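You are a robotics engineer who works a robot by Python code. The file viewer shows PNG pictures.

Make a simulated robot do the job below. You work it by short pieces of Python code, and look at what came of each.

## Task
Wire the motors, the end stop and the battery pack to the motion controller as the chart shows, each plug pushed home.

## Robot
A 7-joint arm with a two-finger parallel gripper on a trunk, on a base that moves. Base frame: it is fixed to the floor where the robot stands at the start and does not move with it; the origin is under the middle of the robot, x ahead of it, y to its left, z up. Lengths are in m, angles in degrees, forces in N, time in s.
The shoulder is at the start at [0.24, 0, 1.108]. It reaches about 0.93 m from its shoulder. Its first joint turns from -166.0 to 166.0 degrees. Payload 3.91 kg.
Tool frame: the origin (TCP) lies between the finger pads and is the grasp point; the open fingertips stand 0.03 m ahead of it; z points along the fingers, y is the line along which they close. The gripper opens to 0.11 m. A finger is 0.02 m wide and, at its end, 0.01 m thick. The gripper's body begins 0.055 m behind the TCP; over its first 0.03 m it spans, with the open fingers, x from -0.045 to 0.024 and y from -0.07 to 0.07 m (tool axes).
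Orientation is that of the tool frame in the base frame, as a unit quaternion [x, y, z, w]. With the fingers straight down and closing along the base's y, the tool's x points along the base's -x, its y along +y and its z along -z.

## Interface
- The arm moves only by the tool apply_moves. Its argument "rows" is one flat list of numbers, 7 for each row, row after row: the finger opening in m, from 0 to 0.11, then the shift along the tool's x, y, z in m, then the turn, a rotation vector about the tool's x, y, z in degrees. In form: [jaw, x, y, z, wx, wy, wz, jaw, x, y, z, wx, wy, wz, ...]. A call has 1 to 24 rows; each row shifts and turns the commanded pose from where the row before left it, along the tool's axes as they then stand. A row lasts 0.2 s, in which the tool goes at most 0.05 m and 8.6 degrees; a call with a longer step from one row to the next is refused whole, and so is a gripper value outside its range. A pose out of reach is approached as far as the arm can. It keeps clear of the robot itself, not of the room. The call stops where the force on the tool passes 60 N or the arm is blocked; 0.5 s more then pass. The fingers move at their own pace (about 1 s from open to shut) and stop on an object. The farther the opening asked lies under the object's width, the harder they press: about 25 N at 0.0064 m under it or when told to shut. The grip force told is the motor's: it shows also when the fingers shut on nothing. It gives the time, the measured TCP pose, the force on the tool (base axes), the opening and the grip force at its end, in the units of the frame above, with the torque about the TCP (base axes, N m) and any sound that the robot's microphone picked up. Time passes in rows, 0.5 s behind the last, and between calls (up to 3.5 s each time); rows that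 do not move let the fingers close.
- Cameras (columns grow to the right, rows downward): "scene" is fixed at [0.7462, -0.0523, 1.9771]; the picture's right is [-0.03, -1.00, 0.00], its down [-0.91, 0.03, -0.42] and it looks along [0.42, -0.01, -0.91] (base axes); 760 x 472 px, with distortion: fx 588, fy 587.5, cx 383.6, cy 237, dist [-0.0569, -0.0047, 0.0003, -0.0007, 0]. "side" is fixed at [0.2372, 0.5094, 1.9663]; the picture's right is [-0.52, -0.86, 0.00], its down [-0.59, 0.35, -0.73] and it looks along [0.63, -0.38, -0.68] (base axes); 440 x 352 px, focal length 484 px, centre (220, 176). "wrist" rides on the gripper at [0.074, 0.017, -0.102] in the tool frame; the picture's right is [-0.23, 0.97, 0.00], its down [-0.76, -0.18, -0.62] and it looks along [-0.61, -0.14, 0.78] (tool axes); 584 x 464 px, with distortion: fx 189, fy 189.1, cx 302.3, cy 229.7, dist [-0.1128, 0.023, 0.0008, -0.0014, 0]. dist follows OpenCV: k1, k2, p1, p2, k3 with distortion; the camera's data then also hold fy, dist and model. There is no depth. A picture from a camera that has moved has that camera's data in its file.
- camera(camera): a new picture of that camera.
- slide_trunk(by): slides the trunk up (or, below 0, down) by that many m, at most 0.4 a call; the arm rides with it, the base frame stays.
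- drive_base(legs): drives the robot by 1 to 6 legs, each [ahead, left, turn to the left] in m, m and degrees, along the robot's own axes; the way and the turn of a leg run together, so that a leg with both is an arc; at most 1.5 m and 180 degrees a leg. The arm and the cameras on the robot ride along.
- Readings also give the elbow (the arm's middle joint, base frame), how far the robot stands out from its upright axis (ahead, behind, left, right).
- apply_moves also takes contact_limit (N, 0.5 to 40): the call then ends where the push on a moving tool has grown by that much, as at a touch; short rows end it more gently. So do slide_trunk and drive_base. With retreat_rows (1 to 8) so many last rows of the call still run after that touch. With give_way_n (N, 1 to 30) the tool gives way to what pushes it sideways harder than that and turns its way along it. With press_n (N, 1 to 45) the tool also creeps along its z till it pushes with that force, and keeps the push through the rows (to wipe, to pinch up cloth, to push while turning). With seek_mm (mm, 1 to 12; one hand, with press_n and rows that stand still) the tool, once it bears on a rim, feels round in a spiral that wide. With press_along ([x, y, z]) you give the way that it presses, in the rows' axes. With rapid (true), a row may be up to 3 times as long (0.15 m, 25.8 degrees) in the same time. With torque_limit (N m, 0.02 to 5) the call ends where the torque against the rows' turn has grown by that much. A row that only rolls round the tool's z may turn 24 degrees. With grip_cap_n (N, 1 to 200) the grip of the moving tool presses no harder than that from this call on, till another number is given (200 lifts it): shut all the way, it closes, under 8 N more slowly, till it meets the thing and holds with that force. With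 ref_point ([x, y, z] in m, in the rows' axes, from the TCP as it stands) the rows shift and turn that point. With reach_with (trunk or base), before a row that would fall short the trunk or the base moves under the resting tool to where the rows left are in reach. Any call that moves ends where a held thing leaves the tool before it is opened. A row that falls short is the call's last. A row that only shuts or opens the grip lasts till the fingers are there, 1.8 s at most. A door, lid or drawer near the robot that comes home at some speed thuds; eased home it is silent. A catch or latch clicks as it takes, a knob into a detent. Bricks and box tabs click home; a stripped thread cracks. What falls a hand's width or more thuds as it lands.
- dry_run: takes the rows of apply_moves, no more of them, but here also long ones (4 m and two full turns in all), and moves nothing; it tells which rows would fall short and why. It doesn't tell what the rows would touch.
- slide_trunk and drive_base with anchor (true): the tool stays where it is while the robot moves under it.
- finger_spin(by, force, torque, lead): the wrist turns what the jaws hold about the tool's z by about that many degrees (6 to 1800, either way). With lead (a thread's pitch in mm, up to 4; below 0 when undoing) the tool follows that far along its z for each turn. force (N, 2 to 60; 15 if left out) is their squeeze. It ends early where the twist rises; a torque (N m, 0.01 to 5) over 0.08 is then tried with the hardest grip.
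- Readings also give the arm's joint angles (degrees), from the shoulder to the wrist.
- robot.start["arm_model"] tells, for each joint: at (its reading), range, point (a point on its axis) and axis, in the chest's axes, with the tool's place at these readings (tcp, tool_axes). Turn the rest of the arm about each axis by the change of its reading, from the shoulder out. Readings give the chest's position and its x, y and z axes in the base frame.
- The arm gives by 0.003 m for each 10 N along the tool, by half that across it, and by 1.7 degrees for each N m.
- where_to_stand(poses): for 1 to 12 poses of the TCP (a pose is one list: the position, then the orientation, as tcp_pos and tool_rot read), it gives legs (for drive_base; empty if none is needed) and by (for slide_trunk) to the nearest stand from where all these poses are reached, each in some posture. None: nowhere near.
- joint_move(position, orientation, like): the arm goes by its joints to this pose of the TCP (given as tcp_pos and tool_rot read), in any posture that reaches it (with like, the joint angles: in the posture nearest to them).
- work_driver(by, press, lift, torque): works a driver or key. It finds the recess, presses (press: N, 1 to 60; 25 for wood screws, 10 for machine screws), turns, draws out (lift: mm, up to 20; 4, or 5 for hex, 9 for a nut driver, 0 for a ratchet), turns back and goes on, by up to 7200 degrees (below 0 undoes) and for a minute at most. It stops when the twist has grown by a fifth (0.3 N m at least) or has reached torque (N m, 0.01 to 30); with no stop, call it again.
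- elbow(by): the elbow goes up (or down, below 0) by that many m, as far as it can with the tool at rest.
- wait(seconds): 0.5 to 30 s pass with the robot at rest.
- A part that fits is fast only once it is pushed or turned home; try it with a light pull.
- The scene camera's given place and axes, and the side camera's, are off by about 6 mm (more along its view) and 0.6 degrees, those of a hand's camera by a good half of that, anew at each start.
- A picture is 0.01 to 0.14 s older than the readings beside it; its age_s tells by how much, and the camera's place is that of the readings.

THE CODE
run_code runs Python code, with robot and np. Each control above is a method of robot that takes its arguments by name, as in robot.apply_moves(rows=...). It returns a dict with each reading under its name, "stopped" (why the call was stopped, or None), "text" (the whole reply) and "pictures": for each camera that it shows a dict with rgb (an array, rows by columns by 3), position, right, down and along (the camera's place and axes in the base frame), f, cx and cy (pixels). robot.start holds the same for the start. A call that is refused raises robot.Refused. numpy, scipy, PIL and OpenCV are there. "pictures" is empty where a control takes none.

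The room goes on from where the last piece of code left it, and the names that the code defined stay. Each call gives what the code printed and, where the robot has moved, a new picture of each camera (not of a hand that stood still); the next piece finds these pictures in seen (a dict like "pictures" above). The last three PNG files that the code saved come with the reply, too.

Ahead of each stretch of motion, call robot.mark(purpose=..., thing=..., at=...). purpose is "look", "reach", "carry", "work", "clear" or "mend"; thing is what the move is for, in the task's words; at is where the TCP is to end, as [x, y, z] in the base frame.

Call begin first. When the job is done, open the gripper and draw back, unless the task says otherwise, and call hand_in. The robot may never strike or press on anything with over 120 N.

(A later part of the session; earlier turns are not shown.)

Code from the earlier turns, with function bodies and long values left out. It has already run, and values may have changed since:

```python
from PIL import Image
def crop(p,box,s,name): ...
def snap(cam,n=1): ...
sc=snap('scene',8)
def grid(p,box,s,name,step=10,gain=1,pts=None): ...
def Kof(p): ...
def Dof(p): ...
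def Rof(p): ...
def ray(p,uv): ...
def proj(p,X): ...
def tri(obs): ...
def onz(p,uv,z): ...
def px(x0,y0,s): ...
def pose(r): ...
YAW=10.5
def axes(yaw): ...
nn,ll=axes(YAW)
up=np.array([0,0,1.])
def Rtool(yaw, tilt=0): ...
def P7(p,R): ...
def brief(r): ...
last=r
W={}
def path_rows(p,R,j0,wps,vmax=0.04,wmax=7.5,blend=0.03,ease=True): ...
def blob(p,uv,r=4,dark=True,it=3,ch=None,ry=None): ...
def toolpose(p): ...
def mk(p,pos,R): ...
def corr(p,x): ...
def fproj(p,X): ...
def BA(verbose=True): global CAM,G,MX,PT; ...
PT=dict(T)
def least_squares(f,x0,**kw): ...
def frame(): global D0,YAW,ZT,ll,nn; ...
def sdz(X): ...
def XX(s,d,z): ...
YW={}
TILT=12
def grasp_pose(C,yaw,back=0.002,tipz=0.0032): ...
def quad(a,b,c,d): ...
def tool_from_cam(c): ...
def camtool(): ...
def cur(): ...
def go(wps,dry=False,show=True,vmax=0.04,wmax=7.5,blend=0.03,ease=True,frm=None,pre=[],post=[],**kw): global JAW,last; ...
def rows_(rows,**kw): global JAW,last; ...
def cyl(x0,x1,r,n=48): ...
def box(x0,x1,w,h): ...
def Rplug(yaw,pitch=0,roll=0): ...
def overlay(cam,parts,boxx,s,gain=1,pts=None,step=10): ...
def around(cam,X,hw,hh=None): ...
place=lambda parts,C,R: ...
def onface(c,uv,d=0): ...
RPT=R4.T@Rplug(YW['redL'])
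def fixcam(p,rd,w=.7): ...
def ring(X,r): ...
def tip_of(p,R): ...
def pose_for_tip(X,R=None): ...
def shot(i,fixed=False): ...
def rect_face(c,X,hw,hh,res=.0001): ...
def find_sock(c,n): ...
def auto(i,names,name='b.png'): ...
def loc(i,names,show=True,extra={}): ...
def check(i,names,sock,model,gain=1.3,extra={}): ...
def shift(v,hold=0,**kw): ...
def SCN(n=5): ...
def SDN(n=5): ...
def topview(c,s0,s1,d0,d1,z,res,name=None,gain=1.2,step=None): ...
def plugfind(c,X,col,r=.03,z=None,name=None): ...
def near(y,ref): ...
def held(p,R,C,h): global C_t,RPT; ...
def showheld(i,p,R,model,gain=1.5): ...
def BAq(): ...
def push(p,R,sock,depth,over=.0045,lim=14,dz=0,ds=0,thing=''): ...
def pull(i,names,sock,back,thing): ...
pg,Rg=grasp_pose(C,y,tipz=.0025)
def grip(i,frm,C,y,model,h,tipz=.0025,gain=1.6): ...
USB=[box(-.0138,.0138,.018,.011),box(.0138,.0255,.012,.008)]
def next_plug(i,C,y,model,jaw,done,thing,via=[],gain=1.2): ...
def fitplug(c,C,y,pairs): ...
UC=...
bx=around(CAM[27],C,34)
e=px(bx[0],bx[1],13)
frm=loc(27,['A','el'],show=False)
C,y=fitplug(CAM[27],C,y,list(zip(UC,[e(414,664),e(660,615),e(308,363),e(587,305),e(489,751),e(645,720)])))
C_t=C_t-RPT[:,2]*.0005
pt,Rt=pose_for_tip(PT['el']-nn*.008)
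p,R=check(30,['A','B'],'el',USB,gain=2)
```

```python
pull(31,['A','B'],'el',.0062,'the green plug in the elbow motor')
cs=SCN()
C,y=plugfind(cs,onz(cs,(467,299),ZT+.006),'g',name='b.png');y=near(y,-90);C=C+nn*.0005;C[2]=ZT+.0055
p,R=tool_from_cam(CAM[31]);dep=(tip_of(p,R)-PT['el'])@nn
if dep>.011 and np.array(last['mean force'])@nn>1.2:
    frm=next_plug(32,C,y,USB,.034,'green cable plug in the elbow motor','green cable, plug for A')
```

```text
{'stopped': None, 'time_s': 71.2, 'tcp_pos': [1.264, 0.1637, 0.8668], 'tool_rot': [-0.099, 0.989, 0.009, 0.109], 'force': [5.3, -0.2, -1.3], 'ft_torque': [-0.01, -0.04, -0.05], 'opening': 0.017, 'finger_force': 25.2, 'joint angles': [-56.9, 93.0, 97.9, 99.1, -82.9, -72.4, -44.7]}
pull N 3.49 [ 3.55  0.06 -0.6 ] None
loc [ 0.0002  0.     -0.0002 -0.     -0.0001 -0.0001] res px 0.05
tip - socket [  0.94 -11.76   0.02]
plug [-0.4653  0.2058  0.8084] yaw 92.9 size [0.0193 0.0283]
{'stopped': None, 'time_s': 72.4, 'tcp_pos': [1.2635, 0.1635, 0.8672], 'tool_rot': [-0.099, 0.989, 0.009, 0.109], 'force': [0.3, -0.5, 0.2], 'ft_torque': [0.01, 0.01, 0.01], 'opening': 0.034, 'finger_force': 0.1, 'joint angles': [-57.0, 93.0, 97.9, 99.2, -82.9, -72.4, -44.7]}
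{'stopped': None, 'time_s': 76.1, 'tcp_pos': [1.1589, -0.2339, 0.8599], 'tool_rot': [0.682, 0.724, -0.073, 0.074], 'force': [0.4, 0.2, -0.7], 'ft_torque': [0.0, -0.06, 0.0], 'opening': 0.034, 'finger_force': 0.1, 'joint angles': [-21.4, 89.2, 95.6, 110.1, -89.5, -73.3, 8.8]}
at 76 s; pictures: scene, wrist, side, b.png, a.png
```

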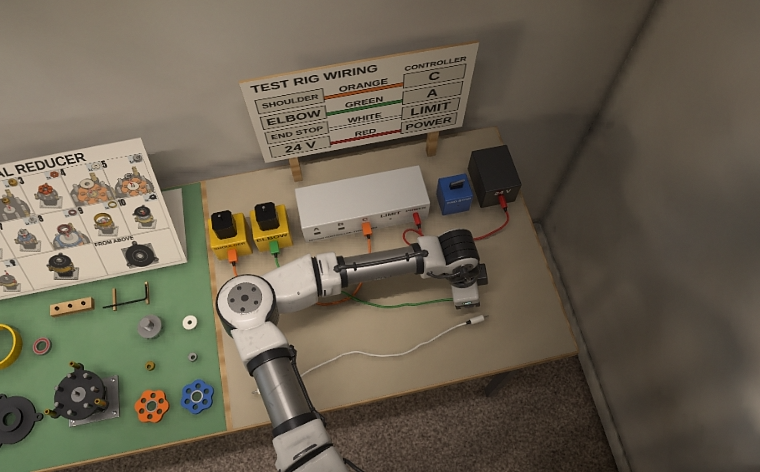

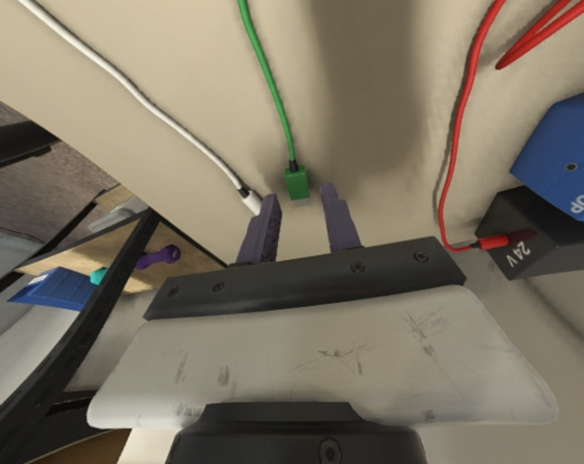

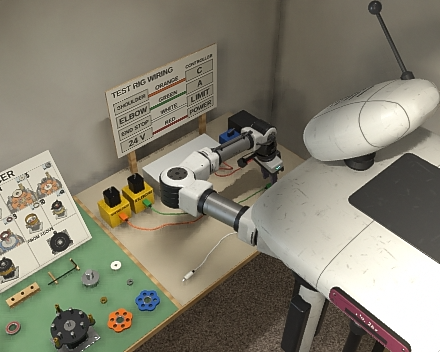

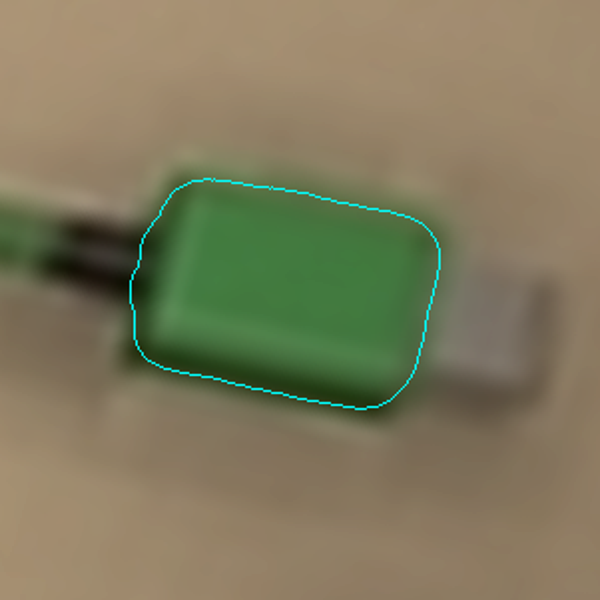

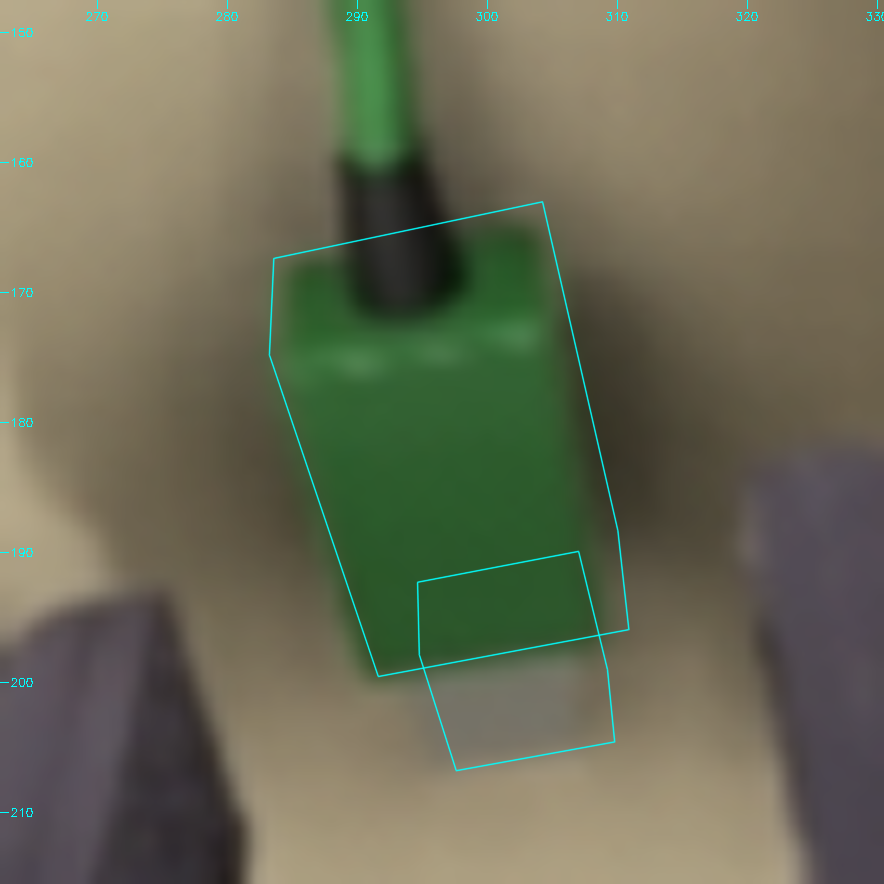

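```python
bx=around(CAM[32],C,34);e=px(bx[0],bx[1],13)
frm=loc(32,['ES'],show=False)
C,y=fitplug(CAM[32],C,y,list(zip(UC,[e(362,690),e(610,648),e(275,372),e(552,332),e(432,768),e(585,742)])))
p,R=grip(33,frm,C,y,USB,.0050,gain=2)
```

```text
loc [-0.0015 -0.0002  0.0026 -0.0002 -0.0016 -0.0003] res px 0.04
shift mm [-2.54 -1.25 -2.83] res 1.59
[ 1.15584439 -0.23379599  0.83428344]
{'stopped': None, 'time_s': 77.4, 'tcp_pos': [1.1599, -0.2314, 0.8341], 'tool_rot': [0.701, 0.705, -0.072, 0.074], 'force': [-0.4, 0.8, 0.6], 'ft_torque': [0.01, 0.0, -0.02], 'opening': 0.034, 'finger_force': 0.1, 'joint angles': [-21.5, 87.4, 98.5, 109.7, -87.1, -71.3, 12.1]}
{'stopped': None, 'time_s': 78.2, 'tcp_pos': [1.1599, -0.2313, 0.8343], 'tool_rot': [0.701, 0.705, -0.072, 0.074], 'force': [-0.5, 0.3, 0.5], 'ft_torque': [0.0, 0.01, -0.02], 'opening': 0.0169, 'finger_force': 24.9, 'joint angles': [-21.5, 87.4, 98.5, 109.7, -87.1, -71.3, 12.1]}
raw z [ 1.1593 -0.2318  0.8354]
in hand [-0.0047 -0.004   0.0288] [-0.979  0.     0.206]
at 78 s; pictures: scene, wrist, side, a.png
```

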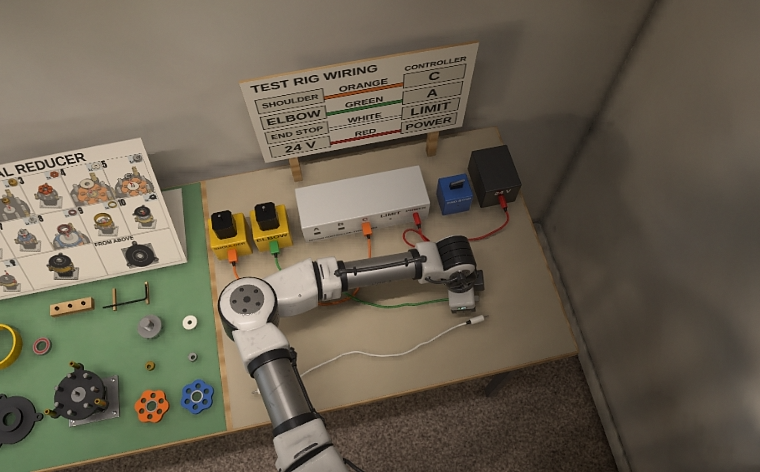

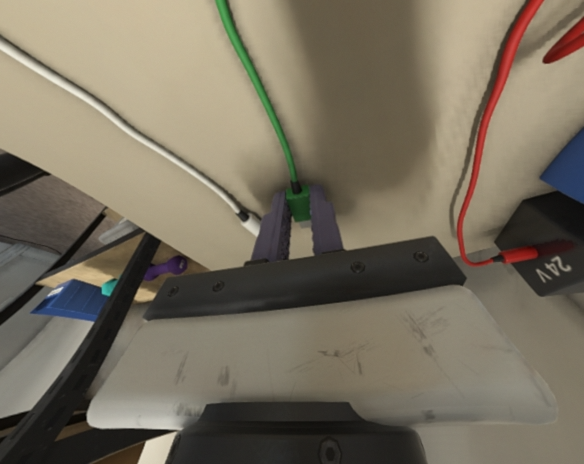

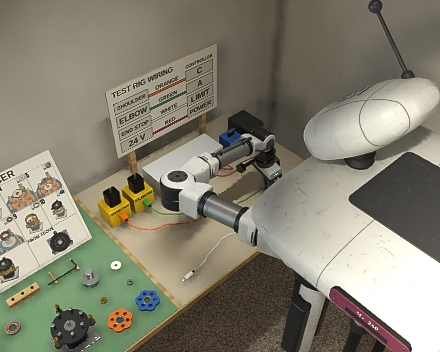

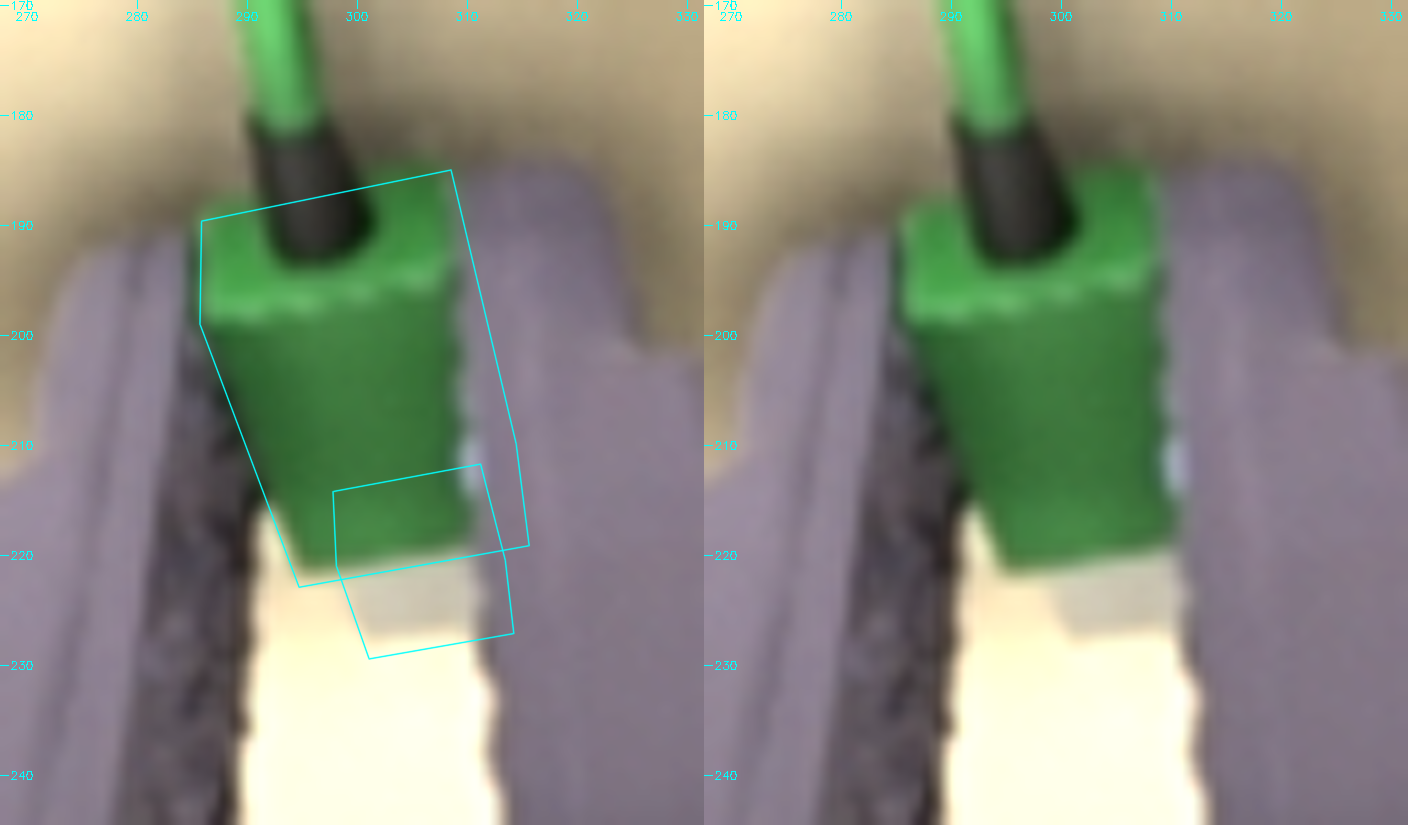

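```python
C_t=C_t-RPT[:,0]*.0009
pt,Rt=pose_for_tip(PT['A']-nn*.008)
robot.mark(purpose='carry',thing='green cable plug to A',at=list(pt))
go([(p+up*.05,R,0),(XX(-.31,.155,.90),Rtool(-35,TILT),0),(XX(-.19,.078,.873),Rtool(5,TILT),0),(pt,Rt,0)],frm=(p,R))
p,R=check(34,['B'],'A',USB,gain=1.6)
```

```text
{'stopped': None, 'time_s': 81.9, 'tcp_pos': [1.2603, 0.0662, 0.8665], 'tool_rot': [-0.1, 0.989, 0.009, 0.106], 'force': [0.6, -0.1, -1.0], 'ft_torque': [-0.06, -0.02, -0.01], 'opening': 0.0169, 'finger_force': 25.0, 'joint angles': [-49.1, 93.2, 98.1, 104.6, -80.7, -74.6, -58.3]}
loc [-0.0004 -0.0008 -0.      0.0003 -0.0002  0.0001] res px 0.03
tip - socket (s,d,z) mm [ 0.03  9.81 -0.57] axis [-0.0015  1.      0.0076]
at 82 s; pictures: scene, wrist, side, b.png, a.png
```

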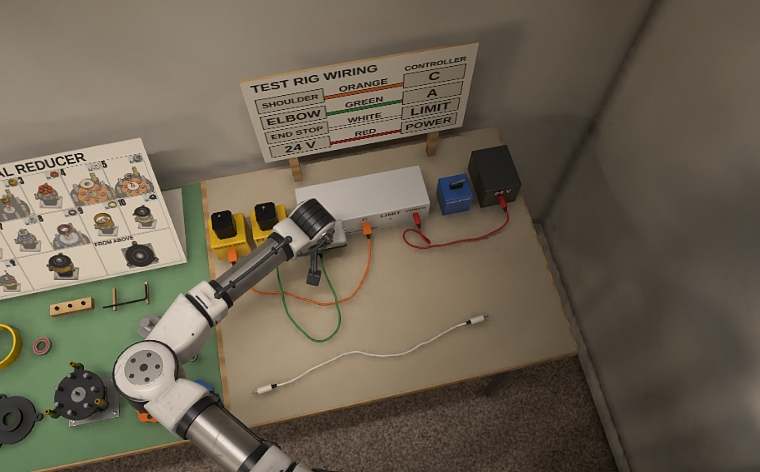

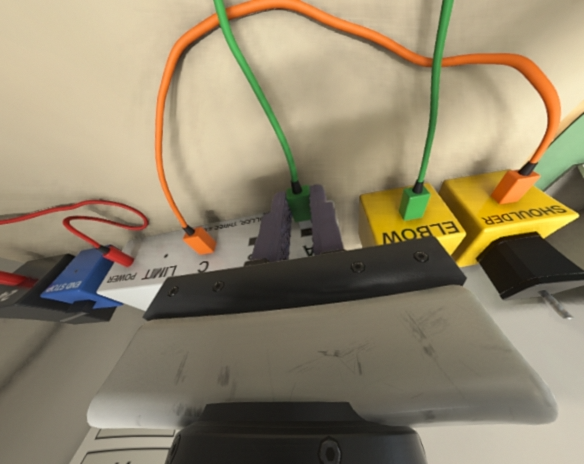

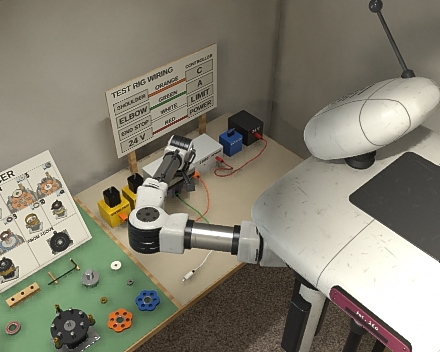

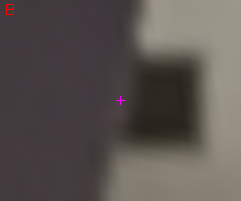

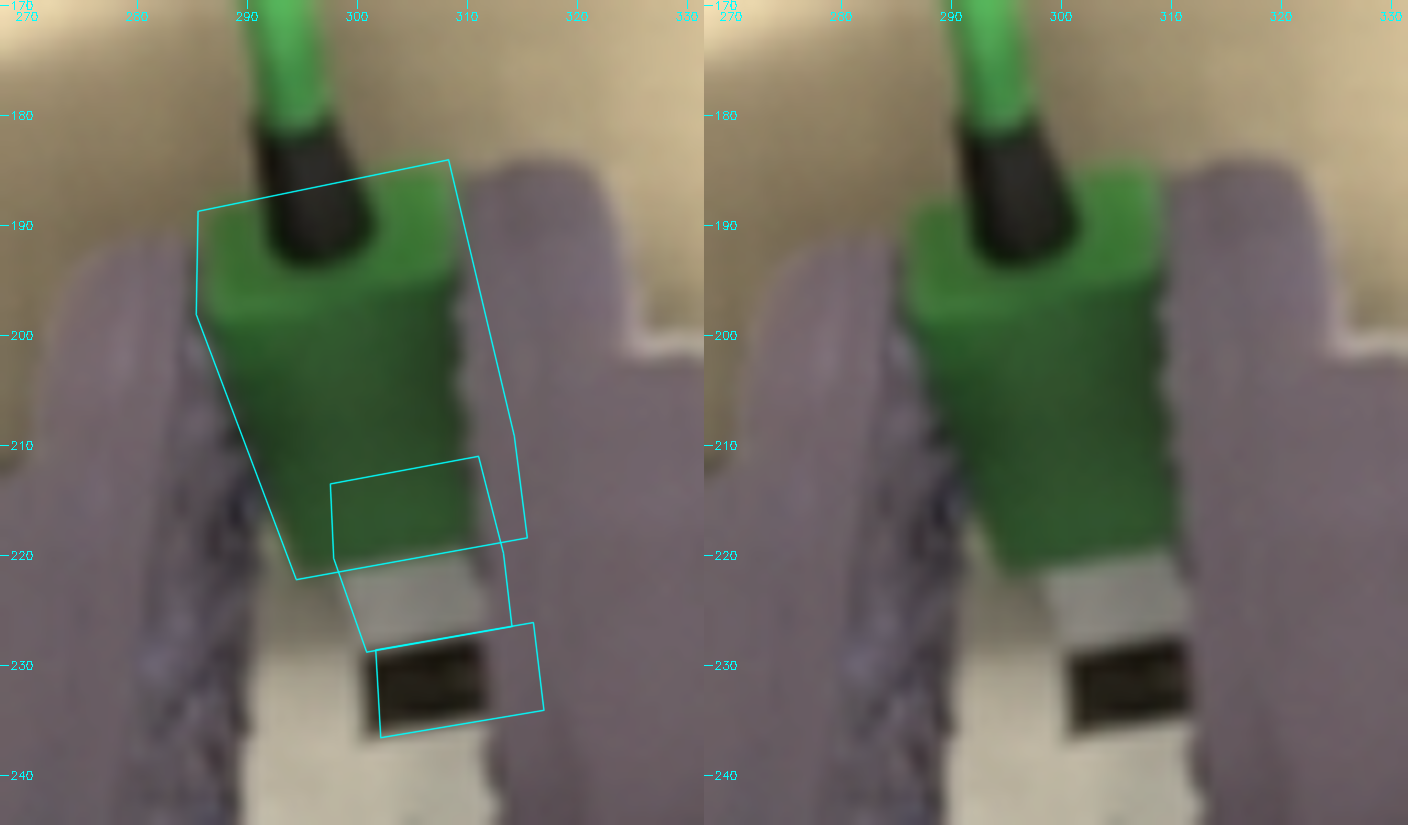

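```python
PT['Ac']=PT['A']-ll*.0067+up*.0047
e=px(268,170,11)
p,R=check(34,['LIM'],'A',USB,gain=1.6,extra={'Ac':e(1070-704,739)})
```

```text
loc [ 0.001  -0.001  -0.0004  0.0003  0.0002 -0.0004] res px 0.09
tip - socket (s,d,z) mm [ 1.52  9.93 -0.43] axis [-9.0e-04  1.0e+00  7.7e-03]
at 82 s; pictures: b.png, a.png
```

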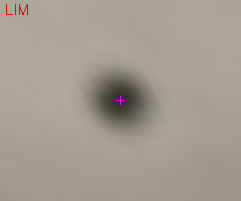

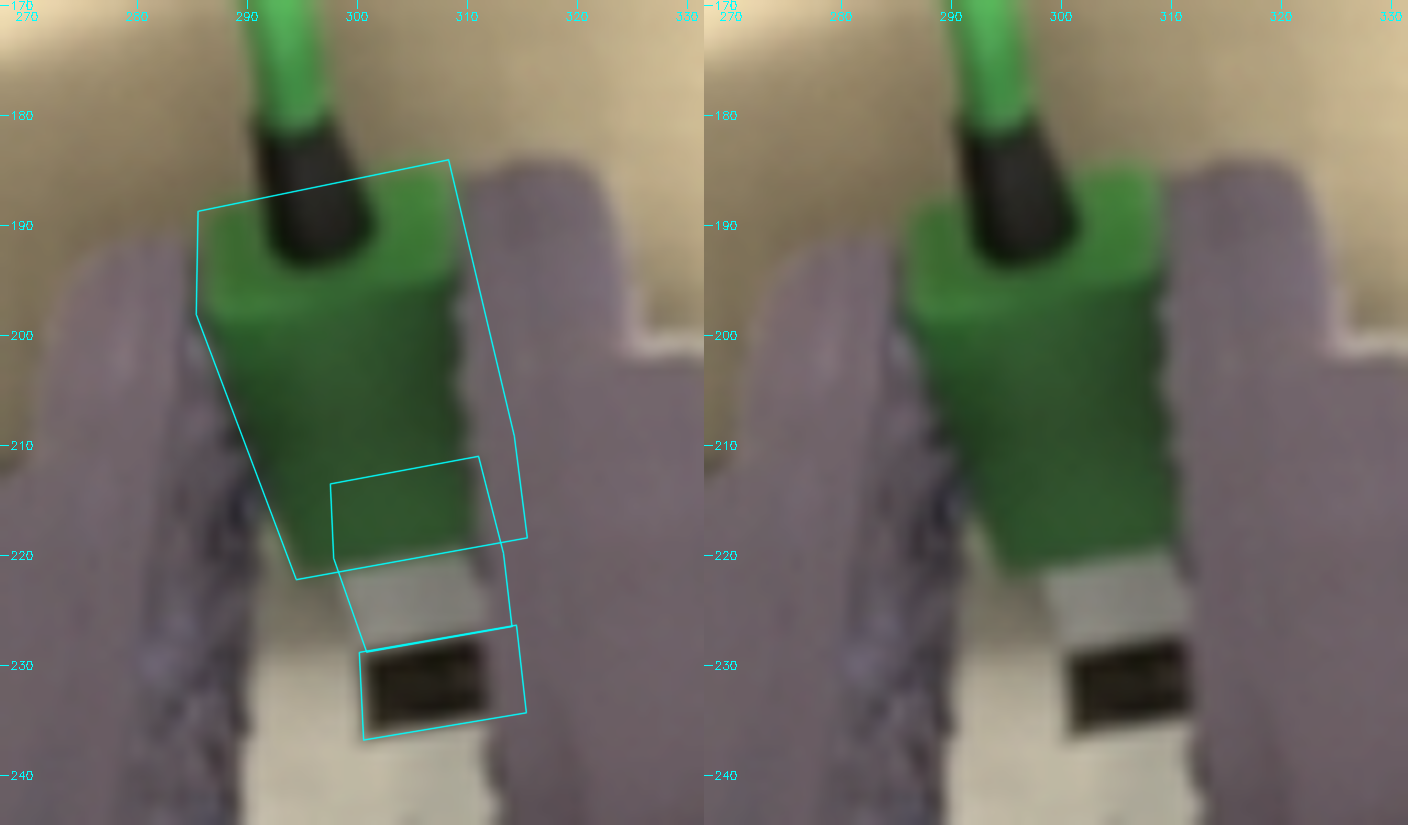

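```python
push(p,R,'A',.0117,over=.004,dz=.0001,thing='green cable plug into A')
p,R=check(35,['LIM'],'A',USB,gain=2)
```

```text
{'stopped': "stopped in row 8: the force on the tool changed by as much as was asked; the commanded pose now lies on the row's line, as far along as the tool got", 'time_s': 83.9, 'tcp_pos': [1.2701, 0.0648, 0.8669], 'tool_rot': [-0.097, 0.99, 0.009, 0.097], 'force': [-3.1, -0.9, -0.5], 'ft_torque': [0.01, 0.08, -0.02], 'opening': 0.0169, 'finger_force': 24.8, 'joint angles': [-47.6, 92.7, 97.6, 102.0, -81.7, -75.5, -56.5]}
heard None
loc [-0.0004 -0.     -0.0003 -0.     -0.0003  0.    ] res px 0.02
tip - socket (s,d,z) mm [-3.11  1.19 -0.14] axis [-0.0053  0.9999 -0.0121]
at 84 s; pictures: scene, wrist, side, b.png, a.png
```

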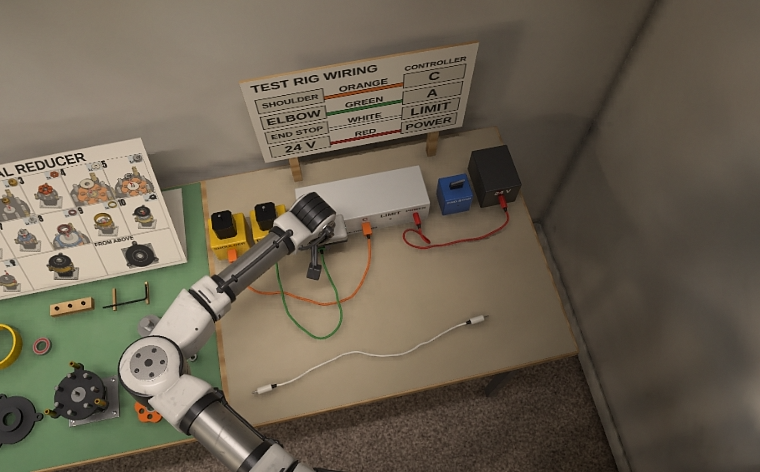

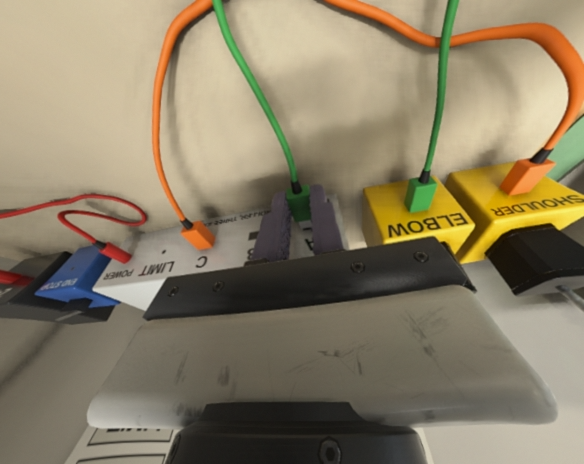

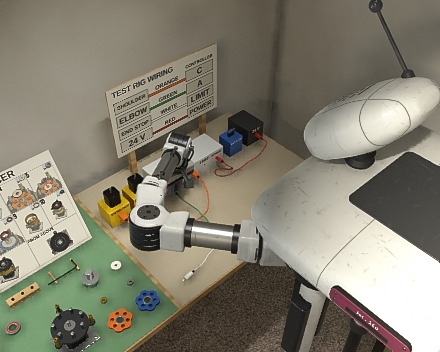

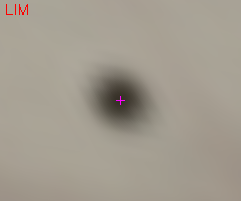

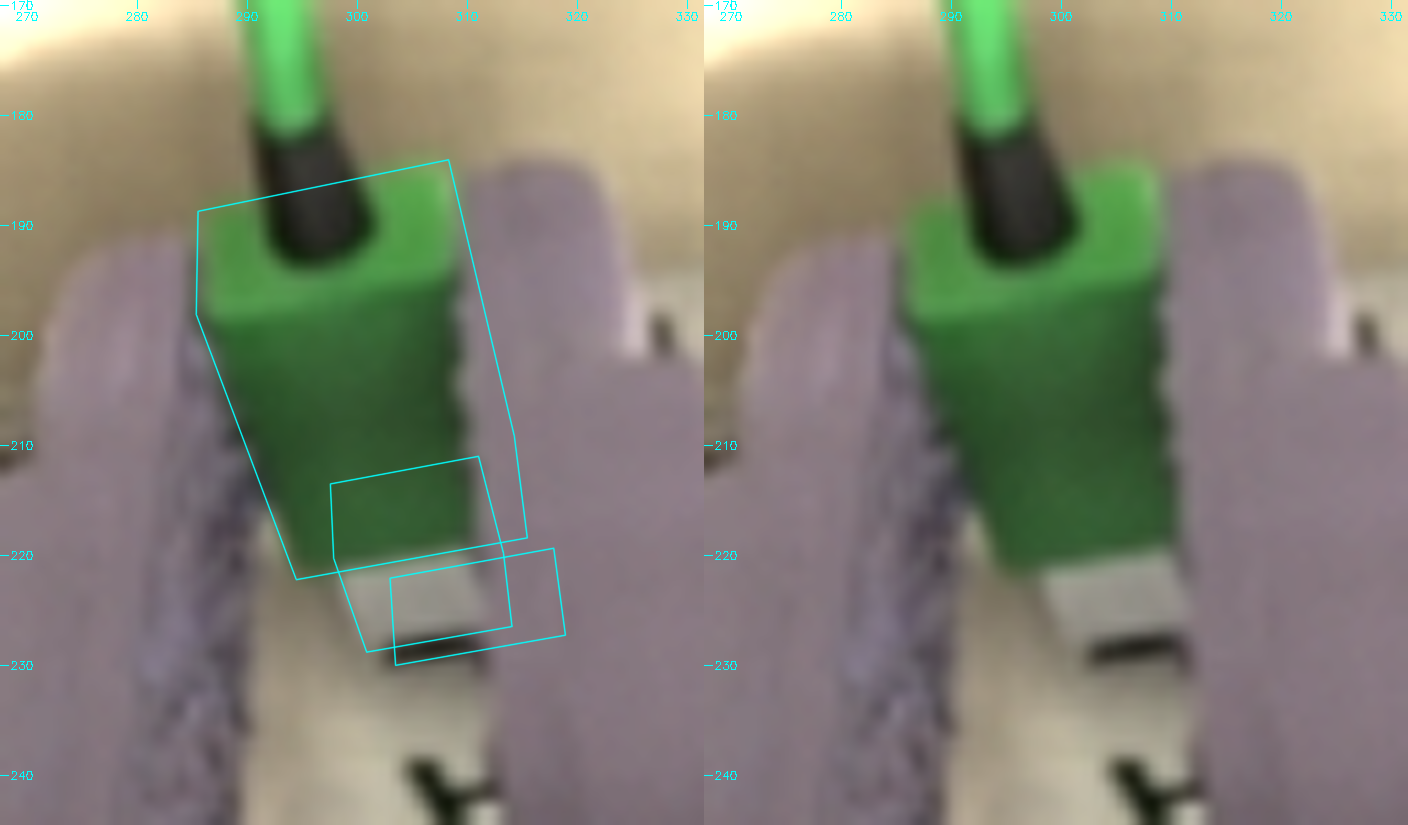

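```python
p,R=loc(35,['LIM'],show=False,extra={'Ac':e(1090-704,667)});print((sdz(tip_of(p,R))-sdz(PT['A']))*1000)
# touching the face: take the error along the camera's ray out of the plug's place in the hand
ray_=tip_of(p,R)-CAM[35]['position'];ray_/=ray_@nn;C_t=C_t+R.T@(ray_*sdz(tip_of(p,R))[1]*.8);C_t[1]=0
print((sdz(tip_of(p,R))-sdz(PT['A']))*1000)
pt,Rt=pose_for_tip(PT['A']-nn*.003)
robot.mark(purpose='mend',thing='green cable plug into A',at=list(pt))
go([(p-nn*.0025,R,0),(pt,Rt,0)],frm=(p,R),vmax=.003,blend=.001)
p,R=check(36,['LIM'],'A',USB,gain=2)
```

```text
loc [ 0.0005 -0.0003 -0.0015 -0.     -0.0004 -0.0003] res px 0.08
[-1.97876474  1.98433834  0.43066829]
[-1.9888401   0.38591032 -1.00454437]
{'stopped': None, 'time_s': 85.0, 'tcp_pos': [1.2677, 0.0679, 0.8686], 'tool_rot': [-0.101, 0.989, 0.01, 0.109], 'force': [0.8, 0.5, 0.0], 'ft_torque': [0.01, 0.02, -0.01], 'opening': 0.0169, 'finger_force': 25.4, 'joint angles': [-48.4, 92.8, 97.6, 103.2, -80.4, -74.9, -57.7]}
loc [-0.0009 -0.0002 -0.0006  0.0001 -0.0006  0.0001] res px 0.04
tip - socket (s,d,z) mm [0.42 0.82 0.82] axis [0.0032 0.9999 0.0108]
at 85 s; pictures: scene, wrist, side, b.png, a.png
```

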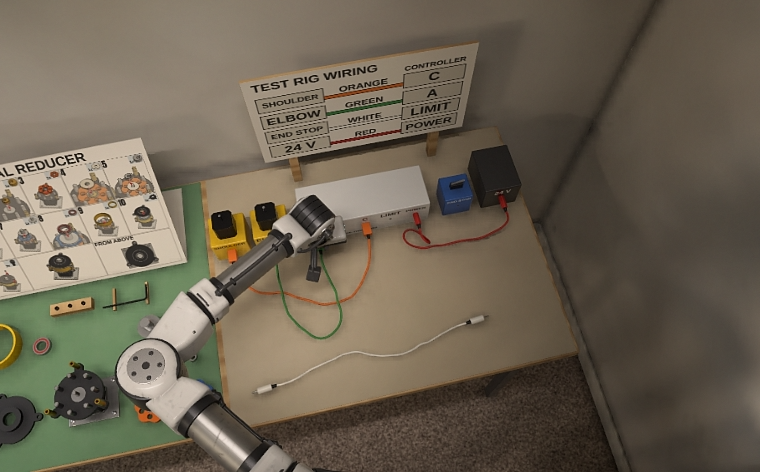

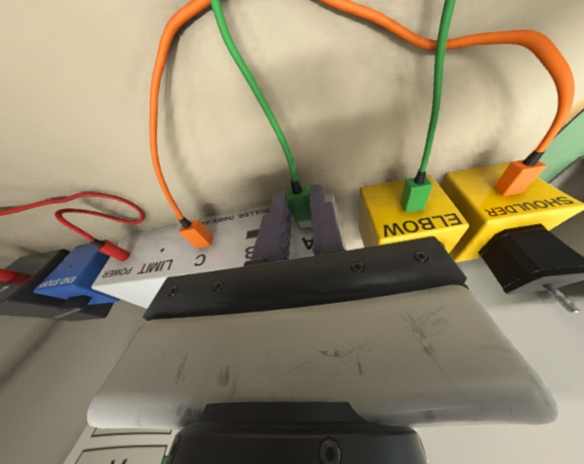

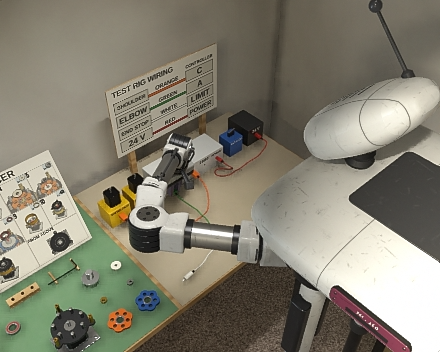

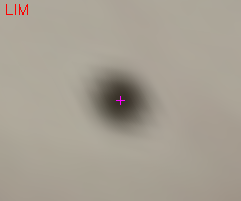

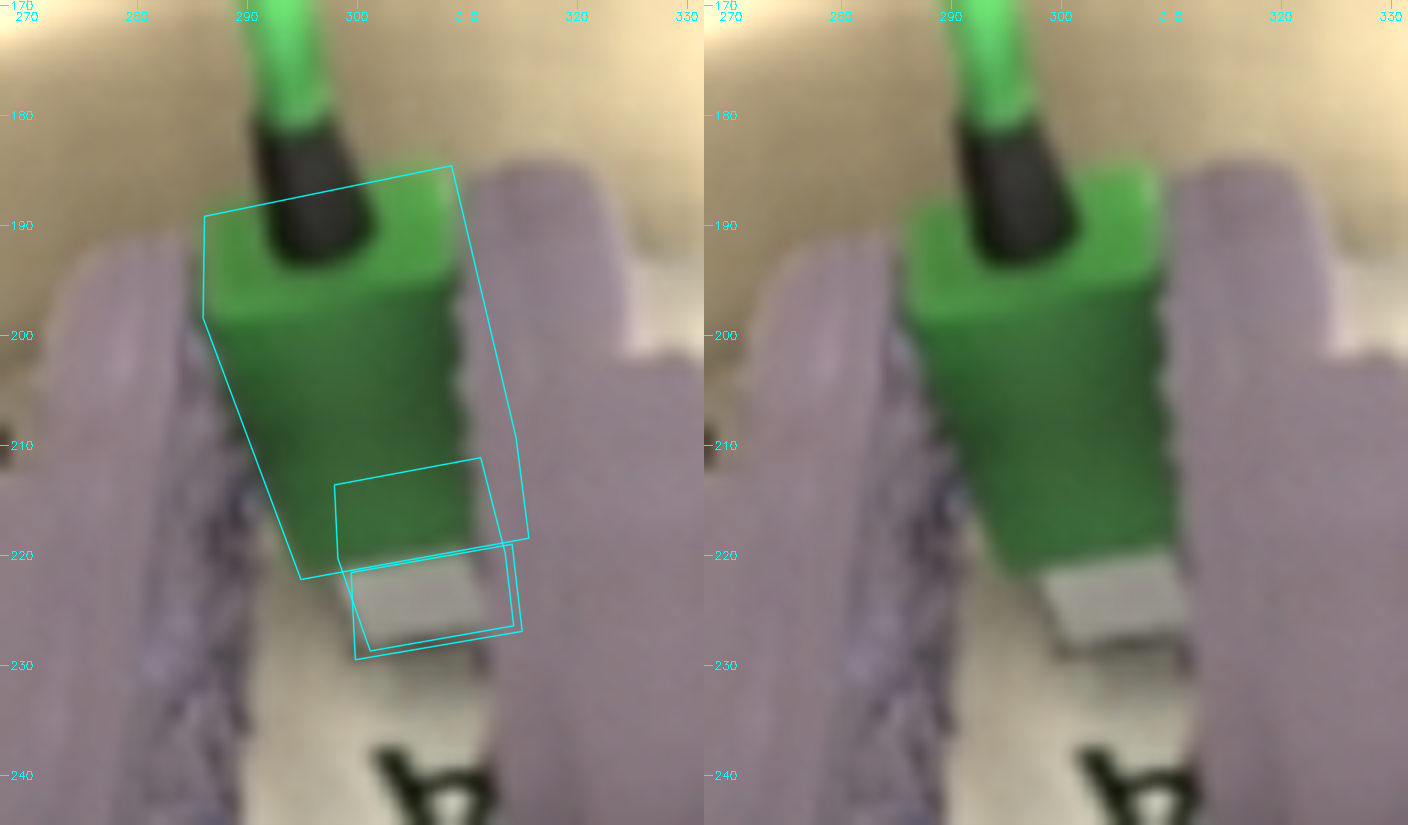

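```python
push(p,R,'A',.0117,over=.004,dz=.0001,ds=.0004,thing='green cable plug into A')
p,R=check(37,['LIM'],'A',USB,gain=2)
```

```text
{'stopped': None, 'time_s': 87.1, 'tcp_pos': [1.2806, 0.07, 0.8679], 'tool_rot': [-0.101, 0.99, 0.01, 0.103], 'force': [-8.2, -1.1, 0.4], 'ft_torque': [-0.02, 0.18, 0.01], 'opening': 0.0169, 'finger_force': 25.1, 'joint angles': [-46.8, 92.3, 97.3, 99.7, -81.2, -75.4, -55.7]}
heard snap
loc [-0.0007 -0.0003 -0.0006  0.0001 -0.0005  0.0001] res px 0.04
tip - socket (s,d,z) mm [ -0.34 -11.88  -0.41] axis [2.4e-03 1.0e+00 3.0e-04]
at 87 s; pictures: scene, wrist, side, b.png, a.png
```

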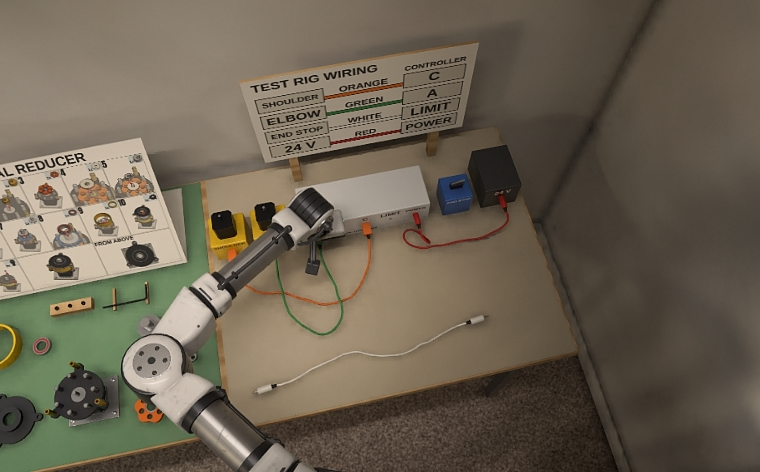

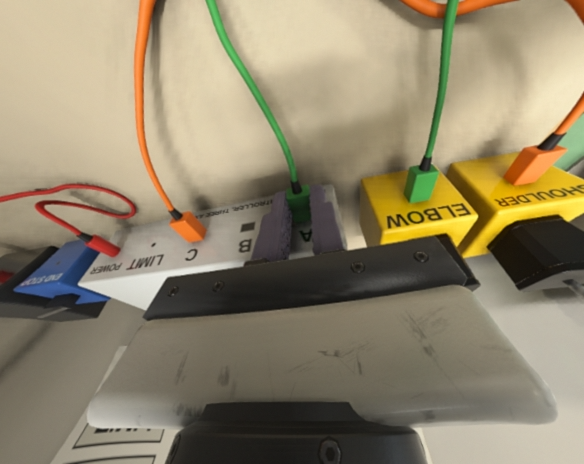

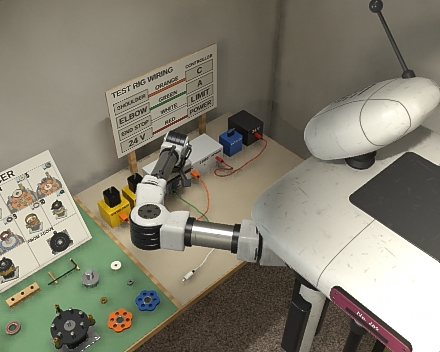

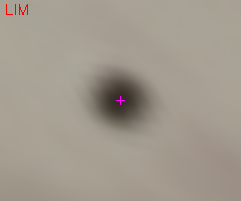

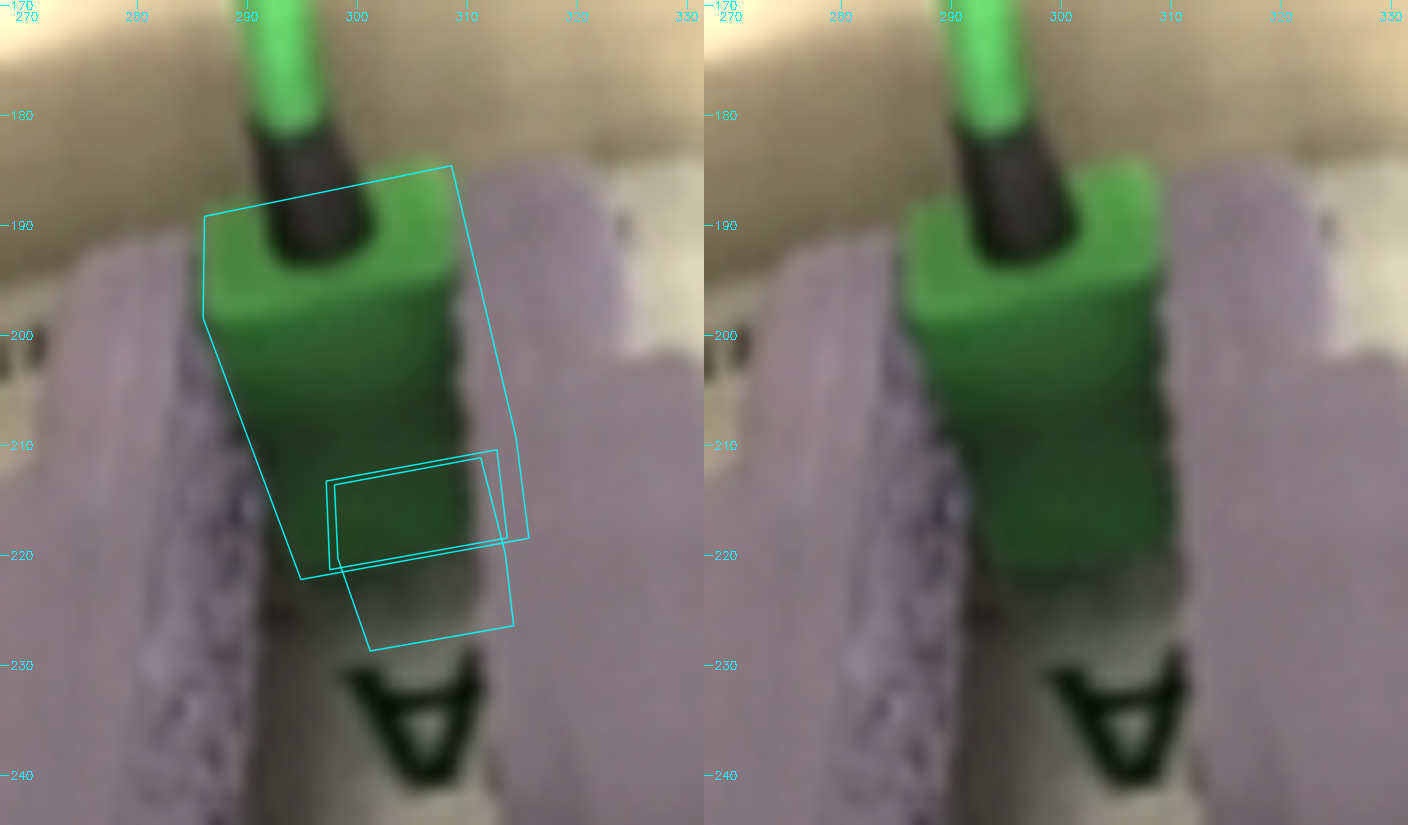

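```python
pull(38,['LIM'],'A',.0052,'the green plug in A')
cs=SCN()
sc0=mk(sc,CAM['sc']['position'],Rof(CAM['sc']))
CL,yL=plugfind(sc0,PT['whL'],'w');CRr,yR=plugfind(cs,PT['whR'],'w');yL=YW['whL'];yR=YW['whR']
WHT=[cyl(-.014,.014,.006),cyl(.014,.028,.00175)]
ims=[overlay(CAM[k],place(WHT,c_,Rplug(yy)),around(CAM[k],c_,hw),672//(2*hw),gain=1.) for k,c_,yy,hw in((17,CRr,yR,56),(18,CRr,yR,56),(2,CL,yL,28),(4,CL,yL,28))]
Image.fromarray(np.vstack([np.hstack(ims[:2]),np.hstack(ims[2:])])).save('a.png')
pg,Rg=grasp_pose(CL,yL,tipz=.0025);p,R=cur()
go([(p+up*.04-nn*.012,R,0),(pg+up*.06,Rtool(yL-6,TILT),0),(pg,Rg,0)],dry=True)
```

```text
{'stopped': None, 'time_s': 87.7, 'tcp_pos': [1.2802, 0.07, 0.8674], 'tool_rot': [-0.101, 0.989, 0.009, 0.111], 'force': [4.5, -0.1, -1.0], 'ft_torque': [-0.02, -0.07, -0.04], 'opening': 0.0169, 'finger_force': 24.9, 'joint angles': [-47.3, 92.2, 97.3, 100.7, -80.2, -74.9, -56.4]}
pull N 3.53 [ 3.7  -0.5  -0.63] None
loc [-0.0004 -0.0005 -0.0003  0.0002 -0.0003  0.0002] res px 0.02
tip - socket [  0.06 -11.73  -0.4 ]
plug [-0.0231  0.2988  0.8084] yaw 107.3 size [0.0097 0.0264]
plug [-0.4744  0.2533  0.8084] yaw 107.1 size [0.0104 0.0266]
Traceback (most recent call last):
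  File "code52", line 7, in <module>
    ims=[overlay(CAM[k],place(WHT,c_,Rplug(yy)),around(CAM[k],c_,hw),672//(2*hw),gain=1.) for k,c_,yy,hw in((17,CRr,yR,56),(18,CRr,yR,56),(2,CL,yL,28),(4,CL,yL,28))]
                 ~~~^^^
KeyError: 17
at 88 s; pictures: scene, wrist, side
```

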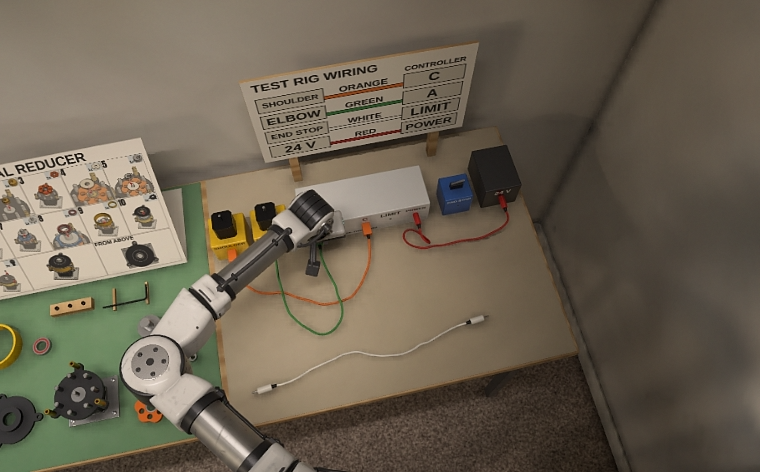

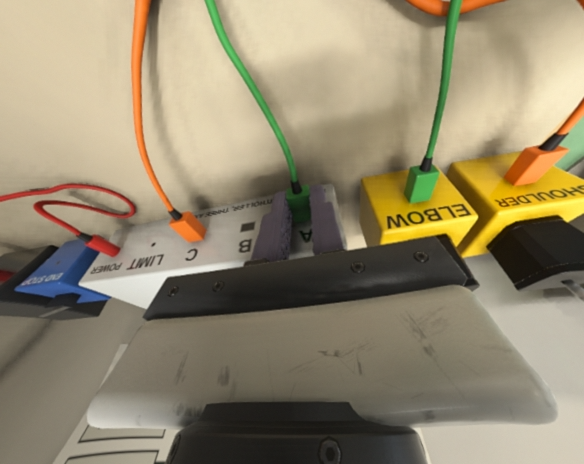

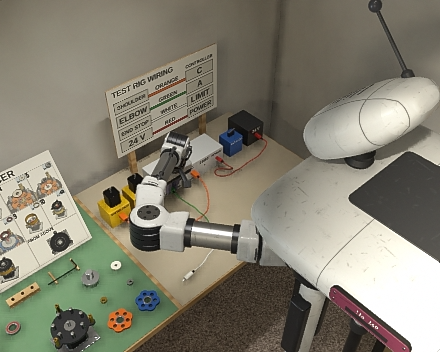

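```python
for k in W:
    if k not in CAM: CAM[k]=corr(W[k],MX)
ims=[overlay(CAM[k],place(WHT,c_,Rplug(yy)),around(CAM[k],c_,hw),672//(2*hw),gain=1.) for k,c_,yy,hw in((17,CRr,yR,56),(18,CRr,yR,56),(2,CL,yL,28),(4,CL,yL,28))]
Image.fromarray(np.vstack([np.hstack(ims[:2]),np.hstack(ims[2:])])).save('a.png')
pg,Rg=grasp_pose(CL,yL,tipz=.0025);p,R=cur()
go([(p+up*.04-nn*.012,R,0),(pg+up*.06,Rtool(yL-6,TILT),0),(pg,Rg,0)],dry=True)
```

```text
16 rows every row is in reach
at 88 s; pictures: scene, wrist, side, a.png
```

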